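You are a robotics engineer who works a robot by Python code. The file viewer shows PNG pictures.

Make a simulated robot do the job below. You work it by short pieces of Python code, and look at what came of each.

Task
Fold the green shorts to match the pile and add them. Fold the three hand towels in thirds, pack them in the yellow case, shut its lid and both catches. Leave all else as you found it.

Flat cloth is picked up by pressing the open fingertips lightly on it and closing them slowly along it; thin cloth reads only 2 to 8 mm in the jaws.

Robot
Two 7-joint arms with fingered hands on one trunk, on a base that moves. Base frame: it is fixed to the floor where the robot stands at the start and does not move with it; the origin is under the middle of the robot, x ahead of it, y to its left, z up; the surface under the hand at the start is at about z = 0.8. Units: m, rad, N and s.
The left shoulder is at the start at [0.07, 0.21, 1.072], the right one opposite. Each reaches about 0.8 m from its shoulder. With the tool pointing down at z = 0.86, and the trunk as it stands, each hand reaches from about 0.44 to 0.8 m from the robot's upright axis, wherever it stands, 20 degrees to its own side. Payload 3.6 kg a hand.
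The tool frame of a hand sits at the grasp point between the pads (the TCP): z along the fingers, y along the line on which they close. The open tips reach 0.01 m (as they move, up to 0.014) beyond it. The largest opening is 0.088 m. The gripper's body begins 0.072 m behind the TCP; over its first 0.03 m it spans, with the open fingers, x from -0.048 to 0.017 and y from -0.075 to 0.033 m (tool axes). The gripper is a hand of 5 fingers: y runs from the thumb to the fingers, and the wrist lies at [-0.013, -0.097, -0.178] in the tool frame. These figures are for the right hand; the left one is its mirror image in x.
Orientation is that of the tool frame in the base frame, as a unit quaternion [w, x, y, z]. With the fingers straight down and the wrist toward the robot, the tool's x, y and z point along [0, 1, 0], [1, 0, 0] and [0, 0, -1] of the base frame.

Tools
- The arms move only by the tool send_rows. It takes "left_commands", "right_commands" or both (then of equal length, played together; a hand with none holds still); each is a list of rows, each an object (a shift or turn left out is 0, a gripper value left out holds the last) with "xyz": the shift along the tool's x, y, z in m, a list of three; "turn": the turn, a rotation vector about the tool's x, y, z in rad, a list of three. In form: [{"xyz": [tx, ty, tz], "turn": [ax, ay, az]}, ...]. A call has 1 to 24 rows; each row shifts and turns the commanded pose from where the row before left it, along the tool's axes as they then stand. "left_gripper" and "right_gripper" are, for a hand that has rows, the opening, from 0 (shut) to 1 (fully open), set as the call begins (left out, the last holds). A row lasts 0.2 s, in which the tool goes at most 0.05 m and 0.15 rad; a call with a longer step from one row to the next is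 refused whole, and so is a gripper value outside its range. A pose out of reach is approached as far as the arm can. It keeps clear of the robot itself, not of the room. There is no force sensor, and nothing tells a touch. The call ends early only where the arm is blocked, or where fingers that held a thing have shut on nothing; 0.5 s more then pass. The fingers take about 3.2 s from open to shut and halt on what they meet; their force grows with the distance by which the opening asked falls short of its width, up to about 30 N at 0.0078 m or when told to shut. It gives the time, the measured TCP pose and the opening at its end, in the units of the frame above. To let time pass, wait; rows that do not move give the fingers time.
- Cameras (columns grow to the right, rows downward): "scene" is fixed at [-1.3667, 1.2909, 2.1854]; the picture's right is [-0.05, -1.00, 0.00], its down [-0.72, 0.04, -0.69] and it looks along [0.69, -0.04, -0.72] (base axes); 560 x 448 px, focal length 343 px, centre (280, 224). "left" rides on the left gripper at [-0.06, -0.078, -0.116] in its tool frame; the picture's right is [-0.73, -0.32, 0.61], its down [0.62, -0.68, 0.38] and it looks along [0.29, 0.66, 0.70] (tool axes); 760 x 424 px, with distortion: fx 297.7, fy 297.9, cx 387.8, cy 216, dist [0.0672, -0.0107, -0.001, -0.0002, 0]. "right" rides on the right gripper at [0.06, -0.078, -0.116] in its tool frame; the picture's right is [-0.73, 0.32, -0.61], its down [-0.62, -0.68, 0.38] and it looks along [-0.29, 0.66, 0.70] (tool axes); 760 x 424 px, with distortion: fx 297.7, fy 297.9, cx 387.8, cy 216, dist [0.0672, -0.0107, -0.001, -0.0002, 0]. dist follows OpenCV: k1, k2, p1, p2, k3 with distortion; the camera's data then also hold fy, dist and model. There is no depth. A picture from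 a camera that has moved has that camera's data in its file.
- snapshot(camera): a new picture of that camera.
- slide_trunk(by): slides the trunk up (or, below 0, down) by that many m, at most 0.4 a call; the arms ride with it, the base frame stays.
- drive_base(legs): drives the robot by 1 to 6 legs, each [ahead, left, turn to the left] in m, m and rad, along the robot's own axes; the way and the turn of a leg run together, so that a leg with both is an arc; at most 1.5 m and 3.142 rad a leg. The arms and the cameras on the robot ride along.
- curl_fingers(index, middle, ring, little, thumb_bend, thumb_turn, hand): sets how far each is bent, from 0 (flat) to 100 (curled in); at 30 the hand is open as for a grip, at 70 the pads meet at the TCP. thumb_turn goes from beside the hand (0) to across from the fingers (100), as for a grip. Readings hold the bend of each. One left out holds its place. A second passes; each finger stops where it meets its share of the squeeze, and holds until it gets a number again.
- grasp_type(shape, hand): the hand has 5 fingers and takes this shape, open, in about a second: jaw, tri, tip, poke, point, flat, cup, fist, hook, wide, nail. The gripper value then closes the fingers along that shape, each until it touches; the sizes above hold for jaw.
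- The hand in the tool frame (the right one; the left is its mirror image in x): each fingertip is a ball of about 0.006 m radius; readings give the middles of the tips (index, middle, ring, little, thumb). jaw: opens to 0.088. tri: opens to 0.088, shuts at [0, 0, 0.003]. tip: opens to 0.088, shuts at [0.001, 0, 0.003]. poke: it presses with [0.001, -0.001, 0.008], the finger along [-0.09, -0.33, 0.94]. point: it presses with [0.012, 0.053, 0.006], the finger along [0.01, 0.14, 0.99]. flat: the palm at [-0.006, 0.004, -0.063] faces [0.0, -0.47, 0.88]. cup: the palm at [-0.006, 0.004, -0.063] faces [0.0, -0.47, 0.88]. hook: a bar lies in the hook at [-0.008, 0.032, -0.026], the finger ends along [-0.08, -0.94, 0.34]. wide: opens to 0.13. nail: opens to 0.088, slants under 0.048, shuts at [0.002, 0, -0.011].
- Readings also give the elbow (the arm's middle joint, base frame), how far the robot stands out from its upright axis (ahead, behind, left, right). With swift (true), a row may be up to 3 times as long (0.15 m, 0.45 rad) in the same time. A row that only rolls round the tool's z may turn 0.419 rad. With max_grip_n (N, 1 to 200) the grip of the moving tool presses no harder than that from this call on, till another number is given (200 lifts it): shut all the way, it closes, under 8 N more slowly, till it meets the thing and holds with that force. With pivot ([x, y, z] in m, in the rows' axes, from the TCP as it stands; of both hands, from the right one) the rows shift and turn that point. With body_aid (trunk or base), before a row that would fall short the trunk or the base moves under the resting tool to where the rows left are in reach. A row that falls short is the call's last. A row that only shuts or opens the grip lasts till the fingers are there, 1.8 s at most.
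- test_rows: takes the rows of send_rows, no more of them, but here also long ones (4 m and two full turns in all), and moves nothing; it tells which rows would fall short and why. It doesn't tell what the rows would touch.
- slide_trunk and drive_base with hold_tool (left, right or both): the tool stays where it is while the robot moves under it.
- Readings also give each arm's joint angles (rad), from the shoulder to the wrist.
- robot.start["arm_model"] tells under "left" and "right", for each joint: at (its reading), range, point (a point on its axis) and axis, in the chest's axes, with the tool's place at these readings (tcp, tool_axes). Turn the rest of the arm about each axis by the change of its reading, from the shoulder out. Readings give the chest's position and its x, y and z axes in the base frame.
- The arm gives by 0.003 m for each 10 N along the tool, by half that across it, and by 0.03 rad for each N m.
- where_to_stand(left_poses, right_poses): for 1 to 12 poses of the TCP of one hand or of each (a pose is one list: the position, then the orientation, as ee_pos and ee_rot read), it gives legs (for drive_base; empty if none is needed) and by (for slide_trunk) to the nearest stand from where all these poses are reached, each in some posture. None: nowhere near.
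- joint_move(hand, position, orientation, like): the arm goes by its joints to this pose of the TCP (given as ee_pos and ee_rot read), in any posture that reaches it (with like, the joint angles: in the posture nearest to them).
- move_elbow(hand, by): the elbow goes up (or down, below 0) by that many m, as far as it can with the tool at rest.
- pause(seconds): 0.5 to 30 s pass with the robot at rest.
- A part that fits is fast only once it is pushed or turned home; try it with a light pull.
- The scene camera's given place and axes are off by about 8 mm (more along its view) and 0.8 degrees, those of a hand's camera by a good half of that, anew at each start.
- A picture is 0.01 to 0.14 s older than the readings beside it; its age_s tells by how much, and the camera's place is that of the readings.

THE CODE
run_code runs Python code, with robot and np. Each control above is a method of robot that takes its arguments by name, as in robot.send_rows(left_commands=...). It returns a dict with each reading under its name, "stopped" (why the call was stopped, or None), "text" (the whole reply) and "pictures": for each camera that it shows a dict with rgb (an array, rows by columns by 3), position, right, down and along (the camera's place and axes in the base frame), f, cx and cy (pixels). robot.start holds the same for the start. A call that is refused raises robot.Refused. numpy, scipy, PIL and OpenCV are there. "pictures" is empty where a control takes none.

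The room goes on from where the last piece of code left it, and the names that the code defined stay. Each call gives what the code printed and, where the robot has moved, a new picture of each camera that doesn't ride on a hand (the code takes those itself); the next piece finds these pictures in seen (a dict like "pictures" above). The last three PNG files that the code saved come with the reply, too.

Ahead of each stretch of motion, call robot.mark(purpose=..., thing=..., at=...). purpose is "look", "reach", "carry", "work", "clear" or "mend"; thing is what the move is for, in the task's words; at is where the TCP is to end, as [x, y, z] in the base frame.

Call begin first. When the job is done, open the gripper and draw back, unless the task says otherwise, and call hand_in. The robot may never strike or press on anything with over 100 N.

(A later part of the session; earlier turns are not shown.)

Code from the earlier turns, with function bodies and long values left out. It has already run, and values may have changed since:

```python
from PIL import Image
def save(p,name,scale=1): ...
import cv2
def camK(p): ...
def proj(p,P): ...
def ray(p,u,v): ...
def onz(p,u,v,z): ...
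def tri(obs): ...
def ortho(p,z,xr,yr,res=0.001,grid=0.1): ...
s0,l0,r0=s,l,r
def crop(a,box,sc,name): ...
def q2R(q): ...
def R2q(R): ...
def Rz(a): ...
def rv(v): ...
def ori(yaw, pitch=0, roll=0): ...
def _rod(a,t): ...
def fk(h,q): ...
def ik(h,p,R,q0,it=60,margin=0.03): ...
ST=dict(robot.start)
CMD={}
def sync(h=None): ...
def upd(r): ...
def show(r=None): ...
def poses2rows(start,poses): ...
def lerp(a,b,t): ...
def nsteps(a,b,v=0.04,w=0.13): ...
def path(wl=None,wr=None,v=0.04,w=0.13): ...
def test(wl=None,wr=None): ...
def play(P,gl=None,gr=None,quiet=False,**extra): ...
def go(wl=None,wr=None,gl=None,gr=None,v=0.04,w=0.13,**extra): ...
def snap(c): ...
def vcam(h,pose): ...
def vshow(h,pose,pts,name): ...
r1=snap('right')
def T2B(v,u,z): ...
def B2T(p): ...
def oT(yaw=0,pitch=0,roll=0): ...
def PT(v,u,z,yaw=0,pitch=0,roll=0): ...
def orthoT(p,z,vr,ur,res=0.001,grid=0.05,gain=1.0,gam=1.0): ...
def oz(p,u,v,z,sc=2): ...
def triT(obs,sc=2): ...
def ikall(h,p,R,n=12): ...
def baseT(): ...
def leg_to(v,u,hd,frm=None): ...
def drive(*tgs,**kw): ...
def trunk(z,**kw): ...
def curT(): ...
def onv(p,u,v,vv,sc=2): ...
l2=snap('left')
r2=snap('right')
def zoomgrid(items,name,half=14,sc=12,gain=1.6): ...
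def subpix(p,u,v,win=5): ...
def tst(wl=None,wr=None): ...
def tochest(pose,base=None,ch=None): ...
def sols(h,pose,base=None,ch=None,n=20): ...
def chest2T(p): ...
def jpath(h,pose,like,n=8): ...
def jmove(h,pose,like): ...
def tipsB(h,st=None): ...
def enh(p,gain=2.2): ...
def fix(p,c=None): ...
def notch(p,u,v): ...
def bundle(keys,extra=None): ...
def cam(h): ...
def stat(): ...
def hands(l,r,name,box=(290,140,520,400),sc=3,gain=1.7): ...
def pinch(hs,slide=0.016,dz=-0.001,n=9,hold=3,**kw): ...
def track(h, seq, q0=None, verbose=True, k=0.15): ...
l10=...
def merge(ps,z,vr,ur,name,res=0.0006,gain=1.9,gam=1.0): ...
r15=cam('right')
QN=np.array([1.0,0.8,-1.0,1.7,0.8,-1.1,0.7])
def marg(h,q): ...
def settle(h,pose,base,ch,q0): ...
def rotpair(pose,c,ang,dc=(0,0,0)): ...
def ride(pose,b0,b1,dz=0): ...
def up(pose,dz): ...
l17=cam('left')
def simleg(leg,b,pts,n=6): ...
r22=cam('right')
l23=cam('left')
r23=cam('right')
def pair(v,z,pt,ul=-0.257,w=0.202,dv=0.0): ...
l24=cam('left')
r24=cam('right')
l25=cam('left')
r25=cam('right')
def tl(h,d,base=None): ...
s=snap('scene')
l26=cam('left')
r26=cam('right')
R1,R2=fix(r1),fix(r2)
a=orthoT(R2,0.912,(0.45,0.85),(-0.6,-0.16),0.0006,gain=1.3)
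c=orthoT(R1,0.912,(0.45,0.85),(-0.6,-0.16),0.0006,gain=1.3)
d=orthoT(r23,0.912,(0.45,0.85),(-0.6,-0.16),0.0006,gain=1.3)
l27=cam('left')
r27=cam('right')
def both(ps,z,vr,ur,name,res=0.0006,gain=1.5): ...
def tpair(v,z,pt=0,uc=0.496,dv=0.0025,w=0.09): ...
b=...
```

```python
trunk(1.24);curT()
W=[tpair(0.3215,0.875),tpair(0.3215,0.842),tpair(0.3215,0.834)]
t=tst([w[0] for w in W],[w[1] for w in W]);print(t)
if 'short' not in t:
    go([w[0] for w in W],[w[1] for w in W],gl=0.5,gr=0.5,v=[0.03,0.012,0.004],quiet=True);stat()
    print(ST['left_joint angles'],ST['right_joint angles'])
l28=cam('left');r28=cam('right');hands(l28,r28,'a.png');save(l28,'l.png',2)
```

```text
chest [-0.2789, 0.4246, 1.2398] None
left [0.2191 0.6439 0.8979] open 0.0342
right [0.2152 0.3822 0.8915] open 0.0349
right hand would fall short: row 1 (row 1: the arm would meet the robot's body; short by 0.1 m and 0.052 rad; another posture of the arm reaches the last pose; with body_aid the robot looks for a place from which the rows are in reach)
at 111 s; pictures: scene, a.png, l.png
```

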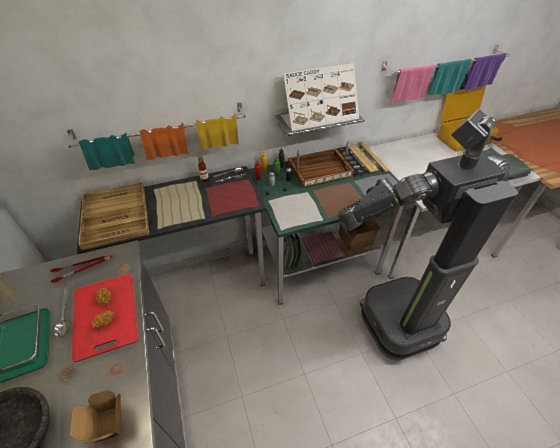

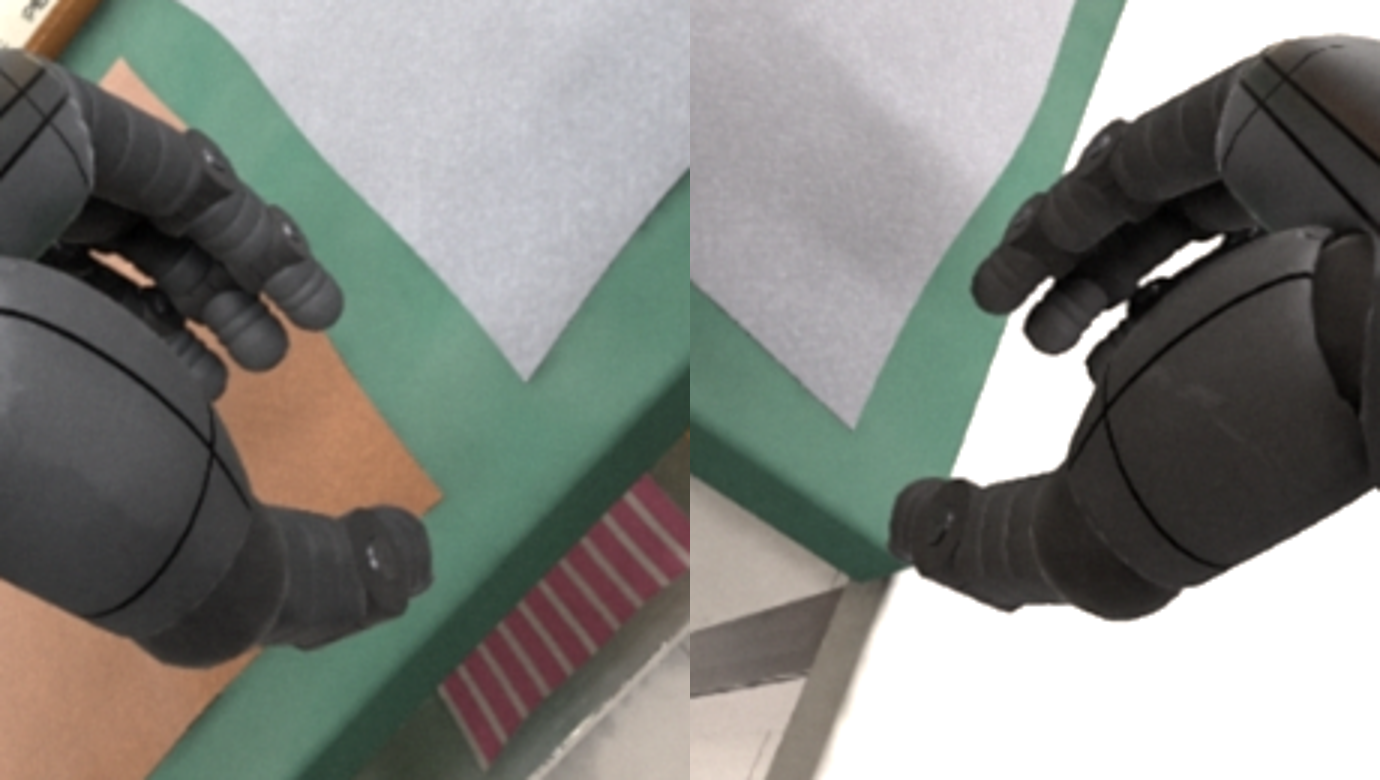

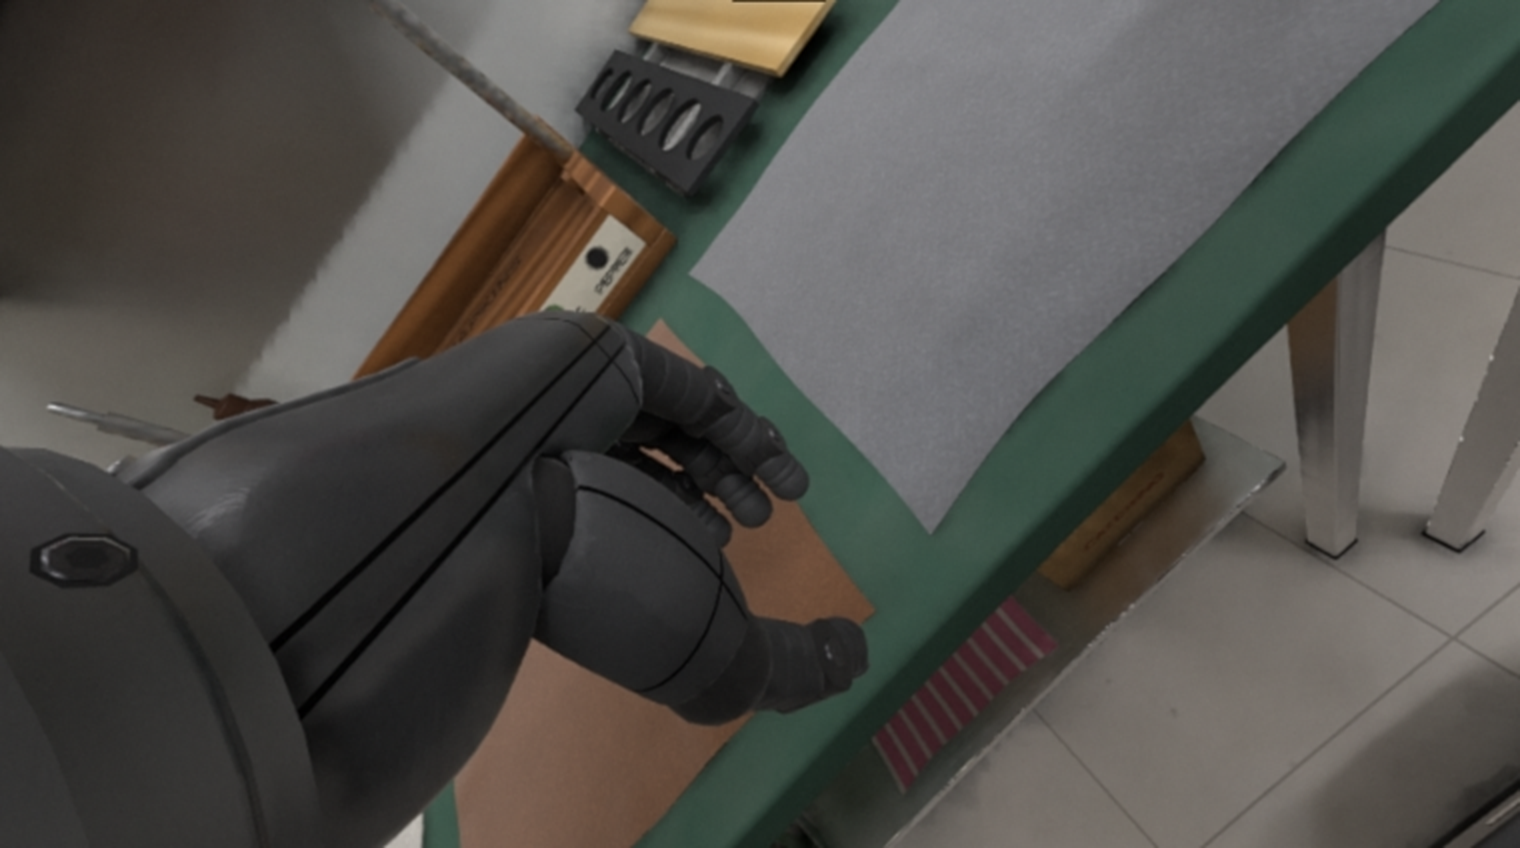

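```python
print('gray near-left corner',triT([(l28,931,535),(r27,0,297)]),oz(l28,931,535,0.823),oz(l28,690,273,0.823))
hv=tpair(0.3215,0.90)
qr=jpath('right',hv[1],[0.9,0.65,-1.45,1.9,0.35,-1.3,1.35],5)
jmove('right',hv[1],qr)
t=tst([w[0] for w in W],[w[1] for w in W]);print(t)
if 'short' not in t:
    go([w[0] for w in W],[w[1] for w in W],gl=0.5,gr=0.5,v=[0.03,0.012,0.004],quiet=True);stat()
    print(ST['left_joint angles'],ST['right_joint angles'])
l28=cam('left');r28=cam('right');hands(l28,r28,'a.png');save(l28,'l.png',2)
```

```text
gray near-left corner (array([0.2459, 0.628 , 0.8103]), [0.0027, 0.0027]) [0.2361 0.6253 0.823 ] [0.485  0.6169 0.823 ]
goal [ 1.12  0.63 -1.6   2.01  0.46 -1.38  1.51] 0.0001
0.0 tcp [0.21 0.38 0.89] wrist [0.11 0.37 1.07] elb [-0.15  0.33  0.94] z [ 0.05  0.   -1.  ]
0.2 tcp [0.26 0.48 0.95] wrist [0.13 0.42 1.1 ] elb [-0.07  0.29  0.93] z [ 0.19  0.2  -0.96]
0.4 tcp [0.26 0.54 0.97] wrist [0.14 0.45 1.11] elb [0.01 0.24 0.95] z [ 0.18  0.29 -0.94]
0.6 tcp [0.25 0.55 0.95] wrist [0.15 0.46 1.1 ] elb [0.08 0.2  0.99] z [ 0.1   0.24 -0.97]
0.8 tcp [0.28 0.5  0.92] wrist [0.18 0.44 1.09] elb [0.13 0.16 1.05] z [ 0.04  0.12 -0.99]
1.0 tcp [0.32 0.41 0.9 ] wrist [0.22 0.39 1.08] elb [0.15 0.11 1.12] z [ 0. -0. -1.]
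t 113.5 stopped None base [-0.2815, 0.4242, 0.265] chest [-0.2777, 0.4241, 1.2396]
  left [0.0392 0.6787 0.8973] err [ 0.0001 -0.0003 -0.0006] rot 0.0 open 0.0342 q [0.332, 0.991, -0.927, 2.412, 0.295, -1.299, 1.002] elb [-0.258, 0.9, 1.068]
  right [0.1995 0.4761 0.8996] err [ 0.0006 -0.0004 -0.0004] rot 0.004 open 0.0349 q [1.143, 0.635, -1.632, 2.018, 0.471, -1.379, 1.527] elb [0.116, 0.149, 1.129]
every row is in reach
left [0.3242 0.5852 0.8332] err [ 0.0002 -0.0008 -0.0008] rot [ 0.003  0.    -0.   ] op 0.0438 tips [[-0.0052, 0.0282, 0.0039], [0.0093, 0.0278, 0.003], [0.0, -0.0296, 0.002]]
right [0.3189 0.4061 0.834 ] err [-0.0001  0.0001  0.    ] rot [ 0.006 -0.002 -0.002] op 0.0442 tips [[0.0047, 0.0279, 0.0031], [-0.0094, 0.0276, 0.0026], [-0.0006, -0.0289, 0.0022]]
[0.595, 0.613, -1.14, 1.892, 0.202, -1.312, 1.164] [1.08, 0.586, -1.745, 1.876, 0.356, -1.25, 1.606]
at 116 s; pictures: scene, a.png, l.png
```

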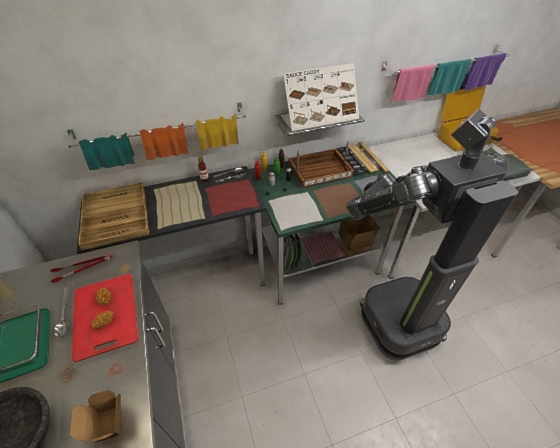

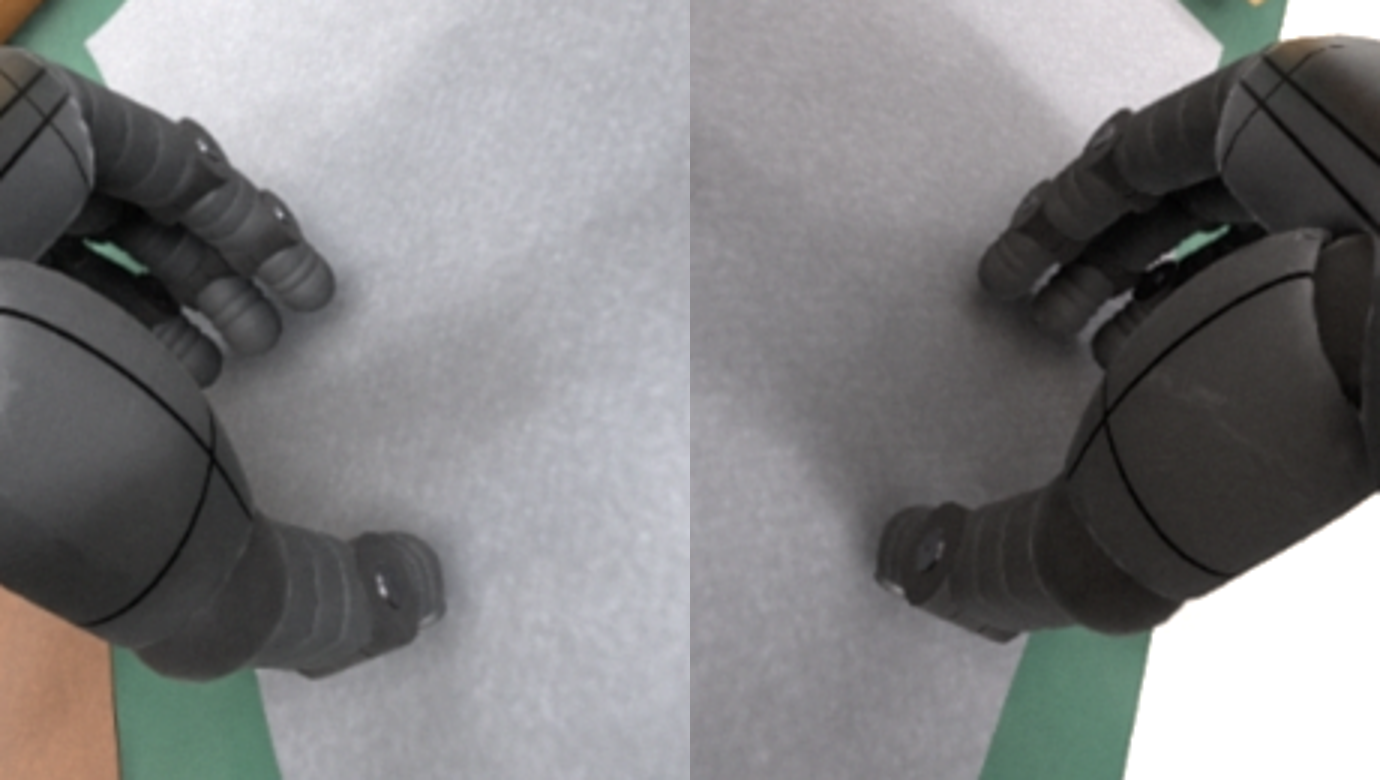

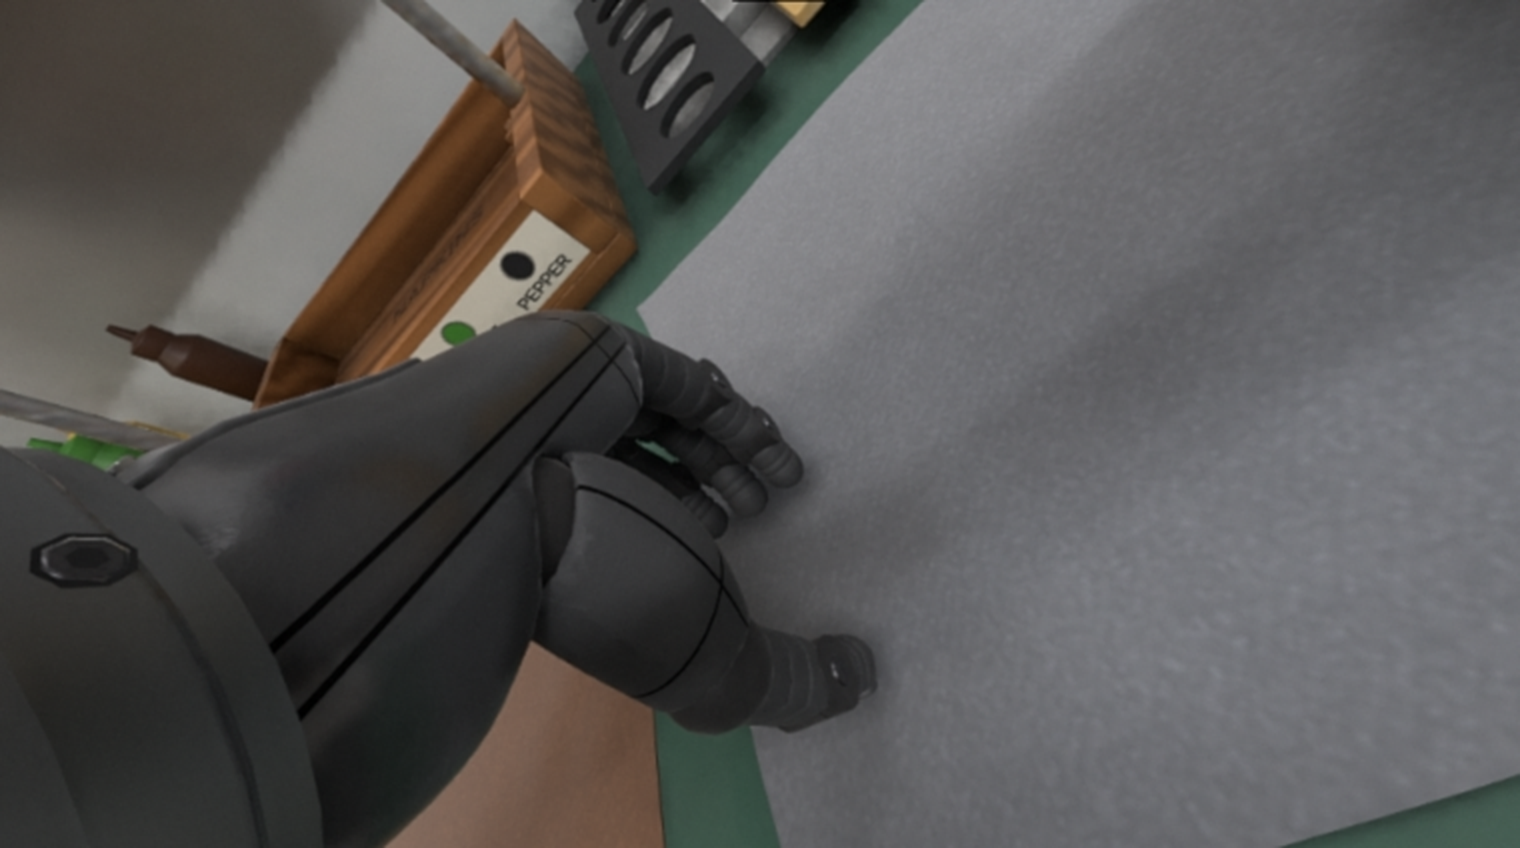

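```python
def avgcam(h,n=8):
    ps=[cam(h) for i in range(n)];p=ps[0];p['rgb']=np.mean([x['rgb'].astype(float) for x in ps],0).astype(np.uint8);return p
la=avgcam('left')
def stretch(a):
    a=a.astype(float);m=cv2.GaussianBlur(a,(0,0),12);return np.clip(m*1.2+(a-m)*5,0,255).astype(np.uint8)
A=orthoT(la,0.823,(0.24,0.38),(0.48,0.70),0.00018,grid=0)
Image.fromarray(stretch(A)).save('a.png')
crop(enh(l10,1.2),(40,20,200,230),6,'b.png')
sa=snap('scene');sa['rgb']=np.mean([snap('scene')['rgb'].astype(float) for i in range(10)],0).astype(np.uint8)
Image.fromarray(orthoT(sa,0.85,(0.1,0.9),(0.9,2.4),0.001,grid=0,gain=1.3)).save('c.png')
```

```text
at 116 s; pictures: a.png, b.png, c.png
```

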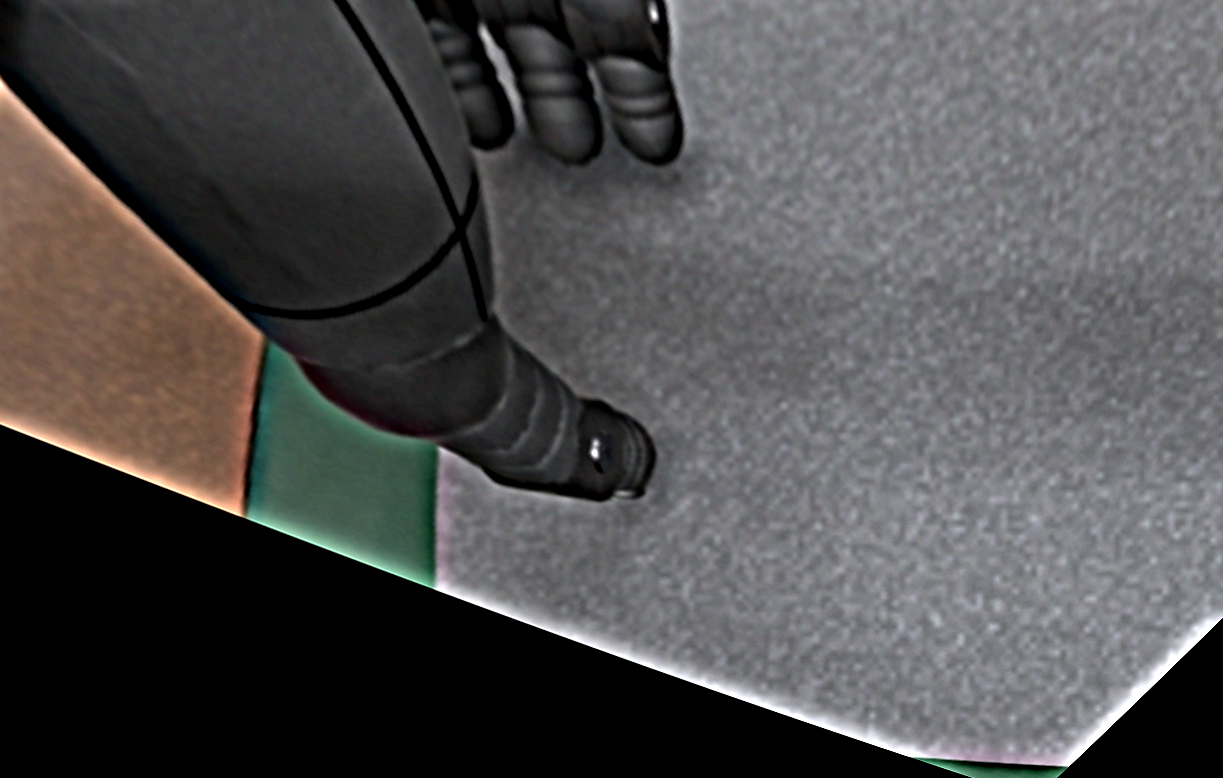

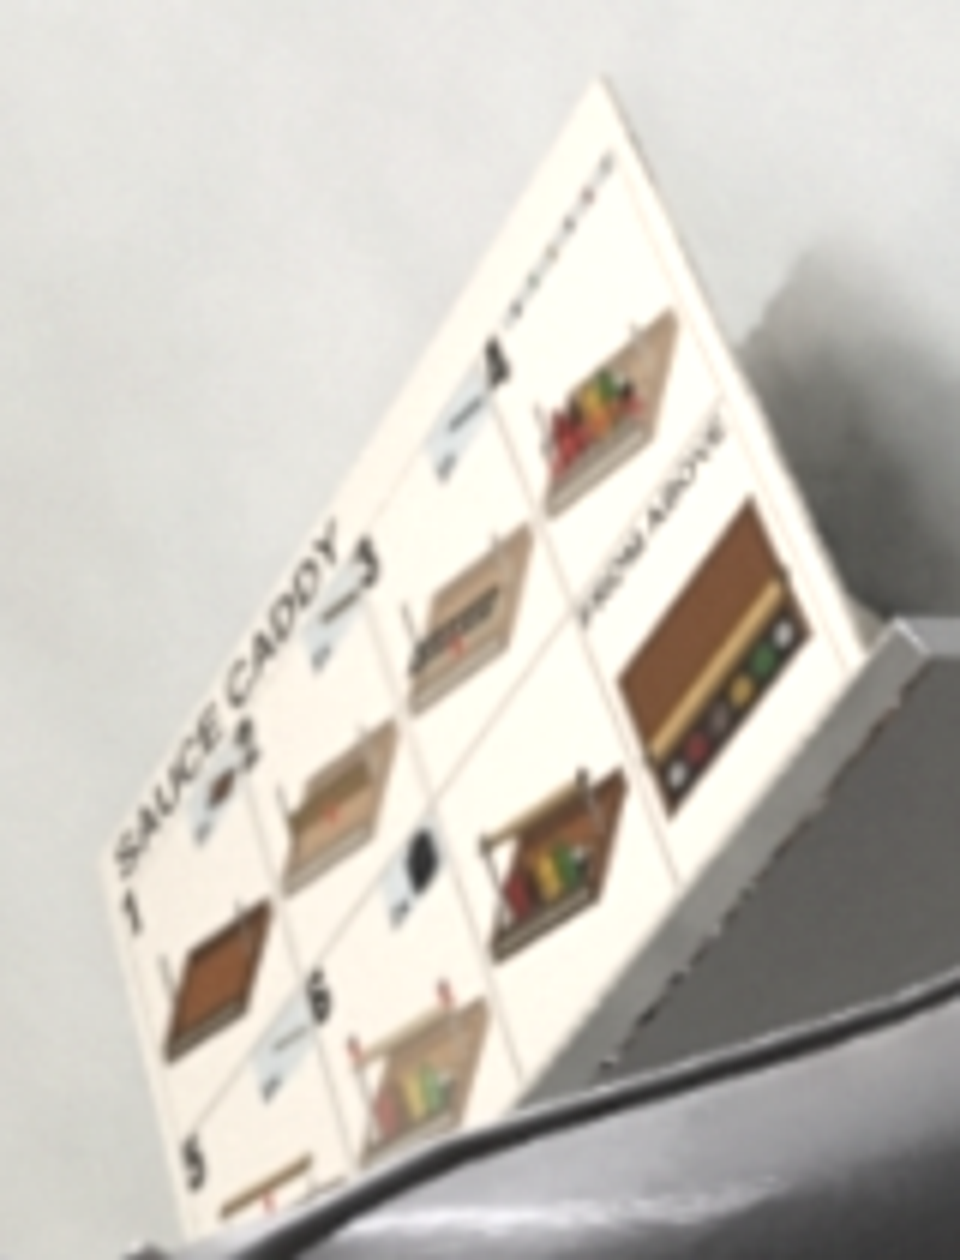

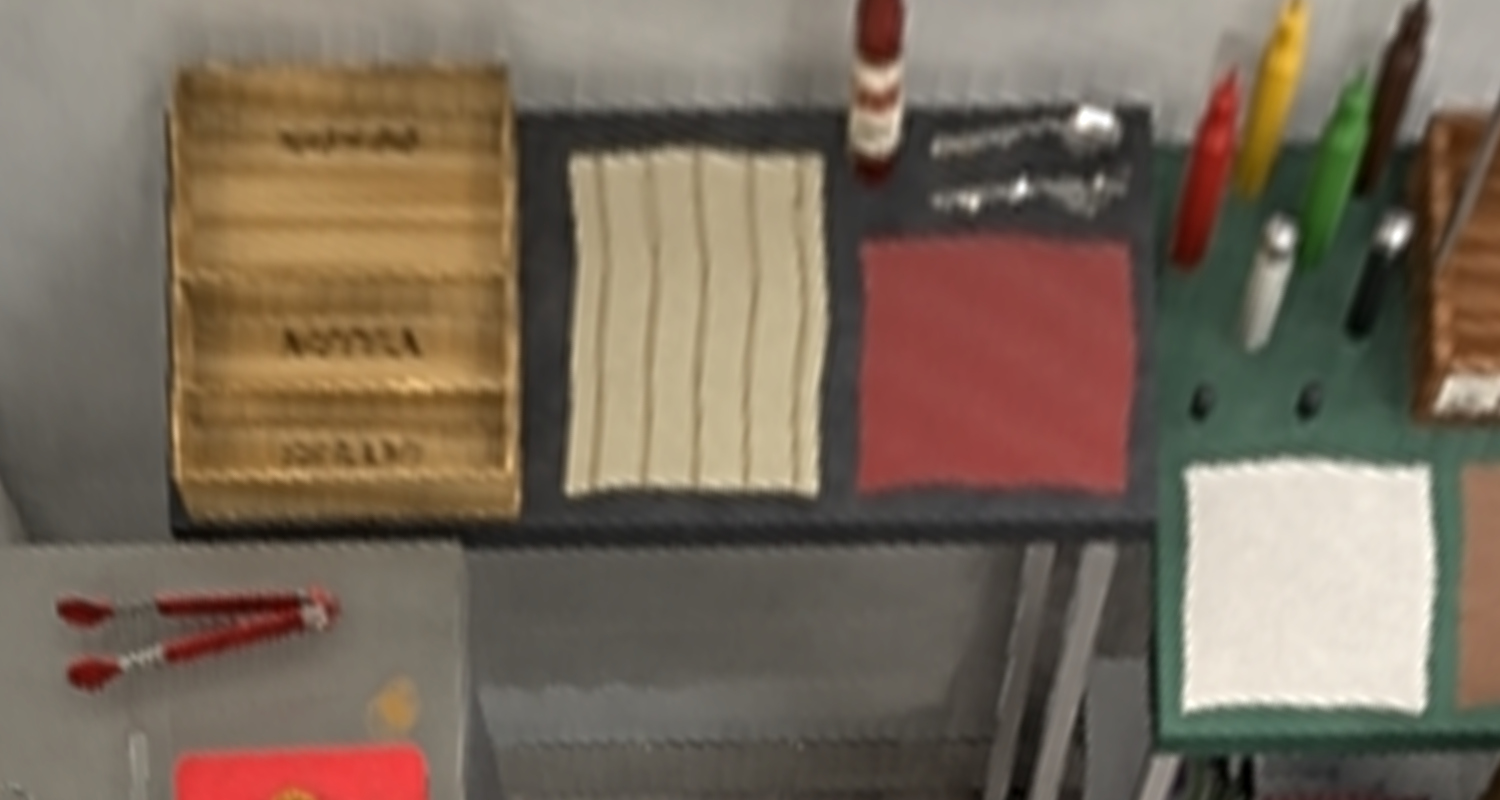

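```python
def errz(): return [ST[h+'_ee_pos'][2]-CMD[h][0][2] for h in('left','right')]
def gp(P,**kw):
    P=P if isinstance(P,list) else [P]
    return go([w[0] for w in P],[w[1] for w in P],quiet=True,**kw)
def tp(P):
    P=P if isinstance(P,list) else [P]
    return tst([w[0] for w in P],[w[1] for w in P])
z=0.830
for i in range(4):
    gp(tpair(0.3215,z));print(z,np.round(errz(),4))
    if min(errz())>0.0009:break
    z-=0.002
stat()
```

```text
0.83 [-0.0001  0.0004]
0.828 [0.0018 0.002 ]
left [0.3243 0.5853 0.8298] err [ 0.0003 -0.0007  0.0018] rot [ 0.003  0.    -0.002] op 0.0442 tips [[-0.0052, 0.0279, 0.003], [0.0094, 0.0284, 0.0027], [0.0, -0.0296, 0.002]]
right [0.3191 0.4056 0.83  ] err [ 0.0001 -0.0004  0.002 ] rot [-0.003 -0.     0.002] op 0.0442 tips [[0.0047, 0.0279, 0.0031], [-0.009, 0.0276, 0.0023], [-0.0006, -0.0289, 0.0022]]
at 118 s; pictures: scene
```

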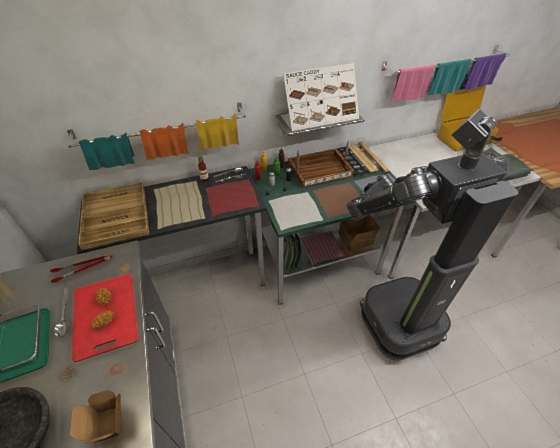

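```python
pinch(['left','right'],slide=-0.016,dz=0,n=8,hold=3);stat()
robot.mark(purpose='work',thing='hand towel (grey)',at=[float(x) for x in T2B(0.30,0.586,0.845)])
P=[tpair(0.345,0.845),tpair(0.385,0.89,8),tpair(0.412,0.908,20)]
print(tp(P));gp(P,v=[0.01,0.018,0.018]);stat()
l29=cam('left');r29=cam('right');save(l29,'l.png',2);save(r29,'r.png',2)
```

```text
left [0.3414 0.5844 0.8297] err [ 0.0014 -0.0016  0.0017] rot [ 0.     0.    -0.002] op 0.0 tips [[-0.0055, 0.0084, 0.0025], [0.0079, 0.0036, 0.0033], [-0.0021, -0.0023, 0.0013]]
right [0.3352 0.4054 0.8295] err [ 0.0002 -0.0006  0.0015] rot [ 0.    -0.003 -0.   ] op 0.0026 tips [[0.0044, 0.01, 0.0022], [-0.0075, 0.0044, 0.0022], [0.0022, -0.001, 0.0008]]
every row is in reach
left [0.4151 0.5848 0.9069] err [ 0.0006 -0.0012 -0.0011] rot [0.004 0.002 0.   ] op 0.0 tips [[-0.0057, 0.0115, 0.0035], [0.0099, -0.0021, 0.0019], [-0.0018, 0.0041, -0.001]]
right [0.4089 0.4062 0.908 ] err [-0.0006  0.0002  0.    ] rot [ 0. -0. -0.] op 0.0016 tips [[0.0044, 0.0098, 0.0032], [-0.0073, 0.0042, 0.0015], [0.0041, 0.0012, -0.0001]]
at 124 s; pictures: scene, l.png, r.png
```

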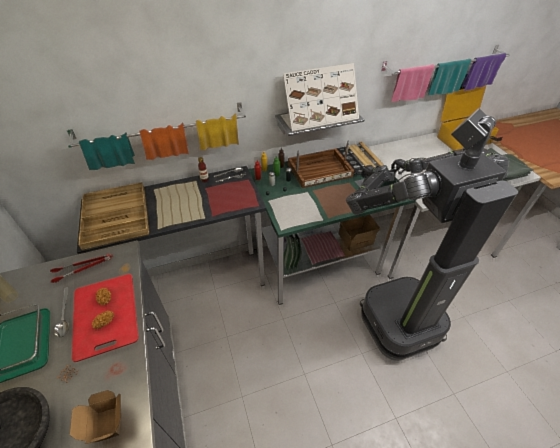

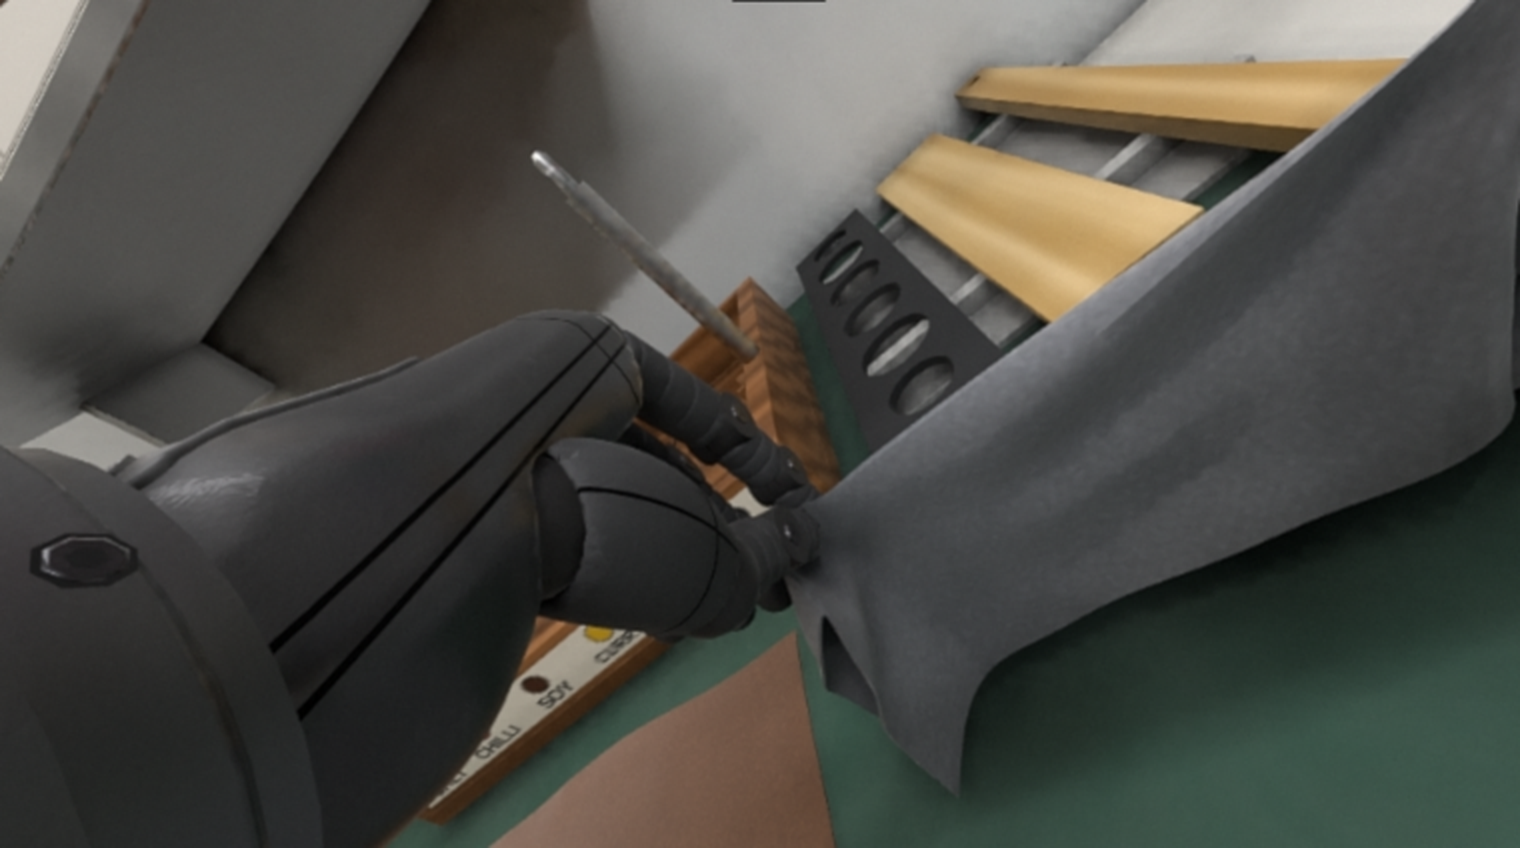

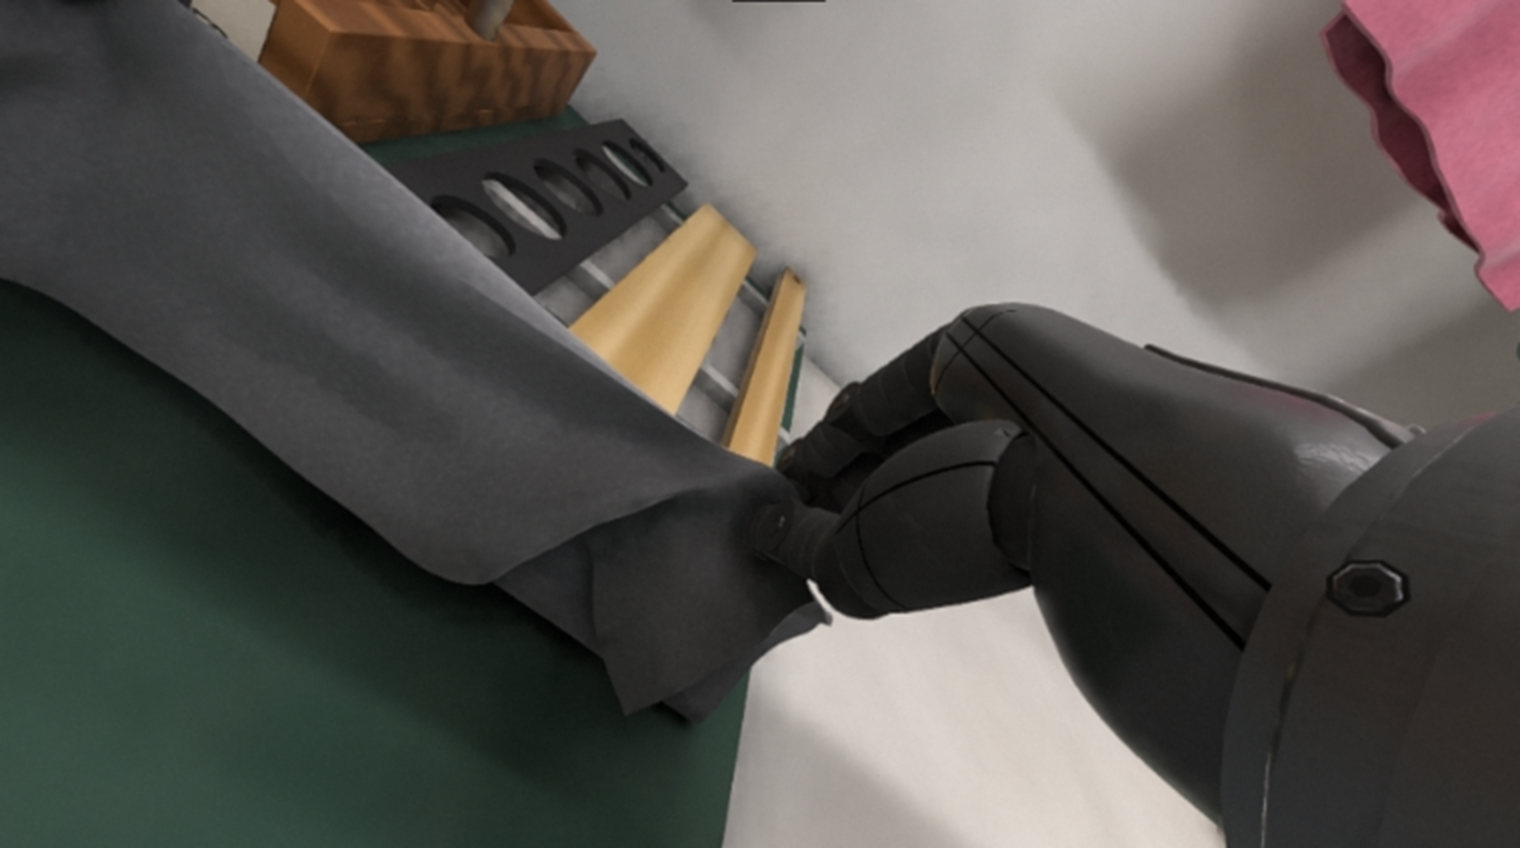

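```python
print(triT([(l29,1508,425),(r29,470,583)]),triT([(l29,1105,603),(r29,60,300)]))
for z in(0.823,0.835,0.85): print(z,oz(l29,959,797,z),oz(l29,990,668,z),oz(l29,1300,527,z),oz(r29,230,418,z),oz(r29,470,583,z),oz(r29,626,713,z),oz(r29,693,723,z))
s=snap('scene');crop(s['rgb'],(330,150,430,230),9,'a.png')
```

```text
(array([0.397 , 0.4576, 0.8454]), [0.0016, 0.0016]) (array([0.3757, 0.5336, 0.8858]), [0.0006, 0.0006])
0.823 [0.3927 0.6026 0.823 ] [0.4205 0.5782 0.823 ] [0.4115 0.4906 0.823 ] [0.4208 0.5297 0.823 ] [0.4154 0.4555 0.823 ] [0.4058 0.3935 0.823 ] [0.4153 0.3687 0.823 ]
0.835 [0.3864 0.5971 0.835 ] [0.4122 0.5744 0.835 ] [0.4038 0.493  0.835 ] [0.4116 0.5253 0.835 ] [0.4066 0.4564 0.835 ] [0.3976 0.3988 0.835 ] [0.4065 0.3758 0.835 ]
0.85 [0.3784 0.5902 0.85  ] [0.4018 0.5697 0.85  ] [0.3942 0.496  0.85  ] [0.4001 0.5198 0.85  ] [0.3955 0.4575 0.85  ] [0.3875 0.4055 0.85  ] [0.3955 0.3847 0.85  ]
at 124 s; pictures: a.png
```

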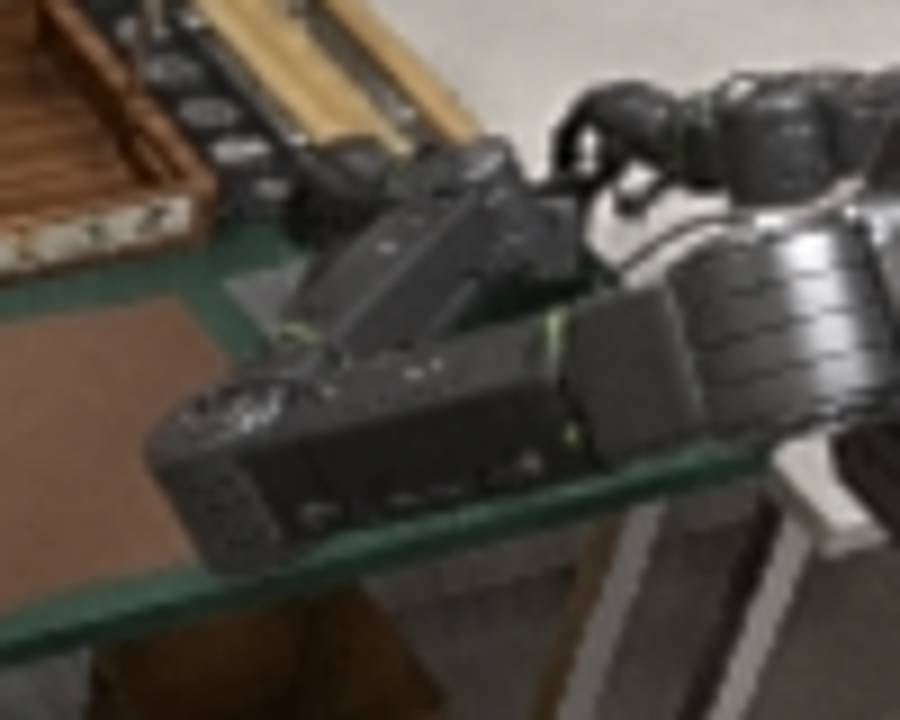

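```python
P=[tpair(0.410,0.892,26),tpair(0.383,0.879,30),tpair(0.345,0.858,33),tpair(0.322,0.843,35),tpair(0.308,0.840,35)]
print(tp(P));gp(P,v=0.012);stat()
l30=cam('left');r30=cam('right');save(l30,'l.png',2);save(r30,'r.png',2)
```

```text
every row is in reach
left [0.3112 0.5846 0.8387] err [ 0.0007 -0.0014 -0.0013] rot [0.    0.002 0.   ] op 0.0 tips [[-0.0069, 0.0118, 0.0054], [0.0091, -0.0043, 0.0004], [-0.002, 0.0045, -0.0009]]
right [0.3058 0.4059 0.84  ] err [ 0.0003 -0.0001  0.    ] rot [ 0.004 -0.003 -0.001] op 0.0016 tips [[0.0044, 0.0098, 0.0032], [-0.0073, 0.0042, 0.0015], [0.0035, 0.0022, -0.0002]]
at 127 s; pictures: scene, l.png, r.png
```

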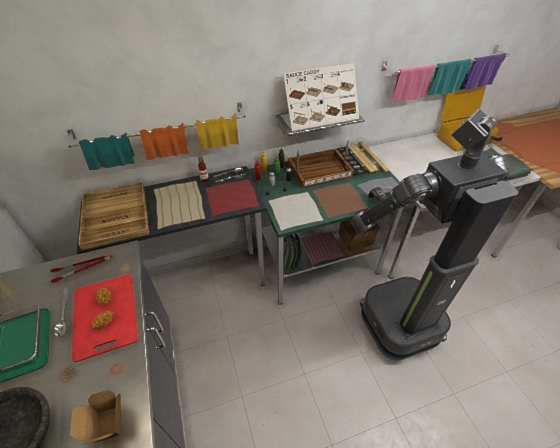

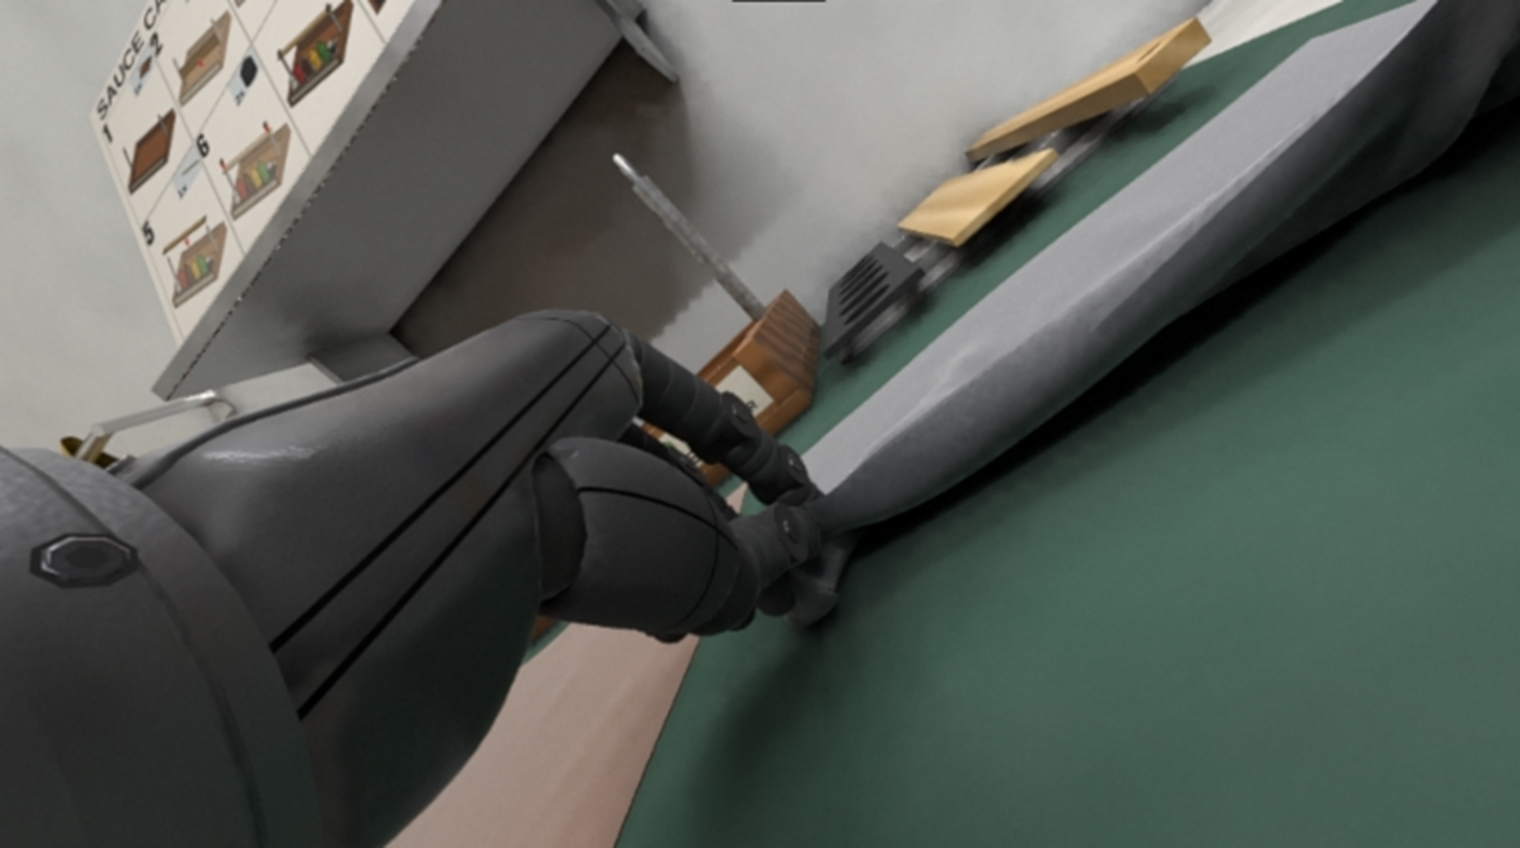

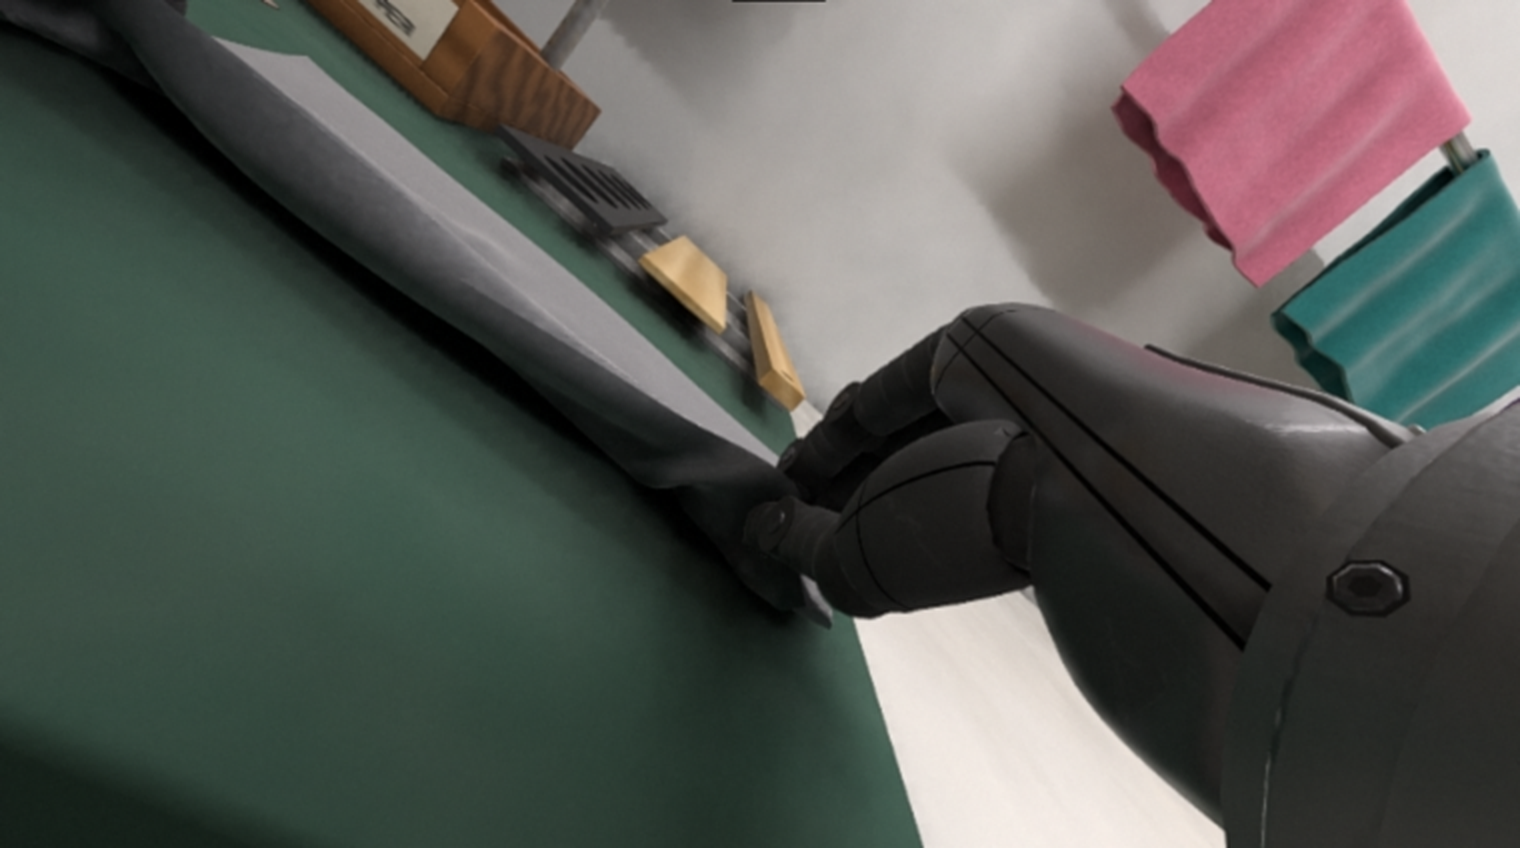

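```python
def release(dy=0.010,dz=-0.004,g=0.35,n=6):
    a=tl('left',(0,dy,dz));b=tl('right',(0,dy,dz))
    P={'left':[lerp(CMD['left'],a,(k+1)/n) for k in range(n)],'right':[lerp(CMD['right'],b,(k+1)/n) for k in range(n)]}
    return play(P,g,g,quiet=True)
robot.mark(purpose='clear',thing='hand towel (grey)',at=[float(x) for x in T2B(0.33,0.586,0.92)])
release();stat()
P=[(tl('left',(0,0.004,-0.035)),tl('right',(0,0.004,-0.035))),tpair(0.33,0.92,0)]
print(tp(P));gp(P,gl=0.5,gr=0.5,v=[0.012,0.025]);stat()
l31=cam('left');r31=cam('right');save(r31,'r.png',2);save(l31,'l.png',2)
both([l31,r31],0.826,(0.24,0.54),(0.32,0.68),'a.png',res=0.0005,gain=1.6)
```

```text
left [0.3169 0.585  0.8477] err [ 0.0005 -0.001  -0.0013] rot [ 0.002  0.002 -0.001] op 0.0314 tips [[-0.0058, 0.021, 0.0028], [0.0096, 0.0206, 0.0031], [0.0, -0.0215, 0.0021]]
right [0.3112 0.4057 0.8489] err [-0.0002 -0.0003 -0.0001] rot [ 0.004 -0.003 -0.001] op 0.0323 tips [[0.005, 0.0208, 0.0025], [-0.0089, 0.0224, 0.003], [-0.0001, -0.0235, 0.002]]
right hand would fall short: row 2 (row 2: the arm would meet the robot's body; short by 0.01 m and 0.122 rad; another posture of the arm reaches the last pose; with body_aid the robot looks for a place from which the rows are in reach)
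left [0.3321 0.5846 0.9192] err [-0.0004 -0.0014 -0.0008] rot [ 0.    -0.003  0.002] op 0.0435 tips [[-0.0048, 0.0277, 0.0029], [0.0094, 0.0276, 0.003], [0.0004, -0.0285, 0.0027]]
right [0.3207 0.406  0.9123] err [-0.0068 -0.     -0.0077] rot [-0.122  0.005 -0.002] op 0.0435 tips [[0.005, 0.0283, 0.0027], [-0.0085, 0.028, 0.0036], [0.0004, -0.0283, 0.0021]]
at 131 s; pictures: scene, r.png, l.png, a.png
```

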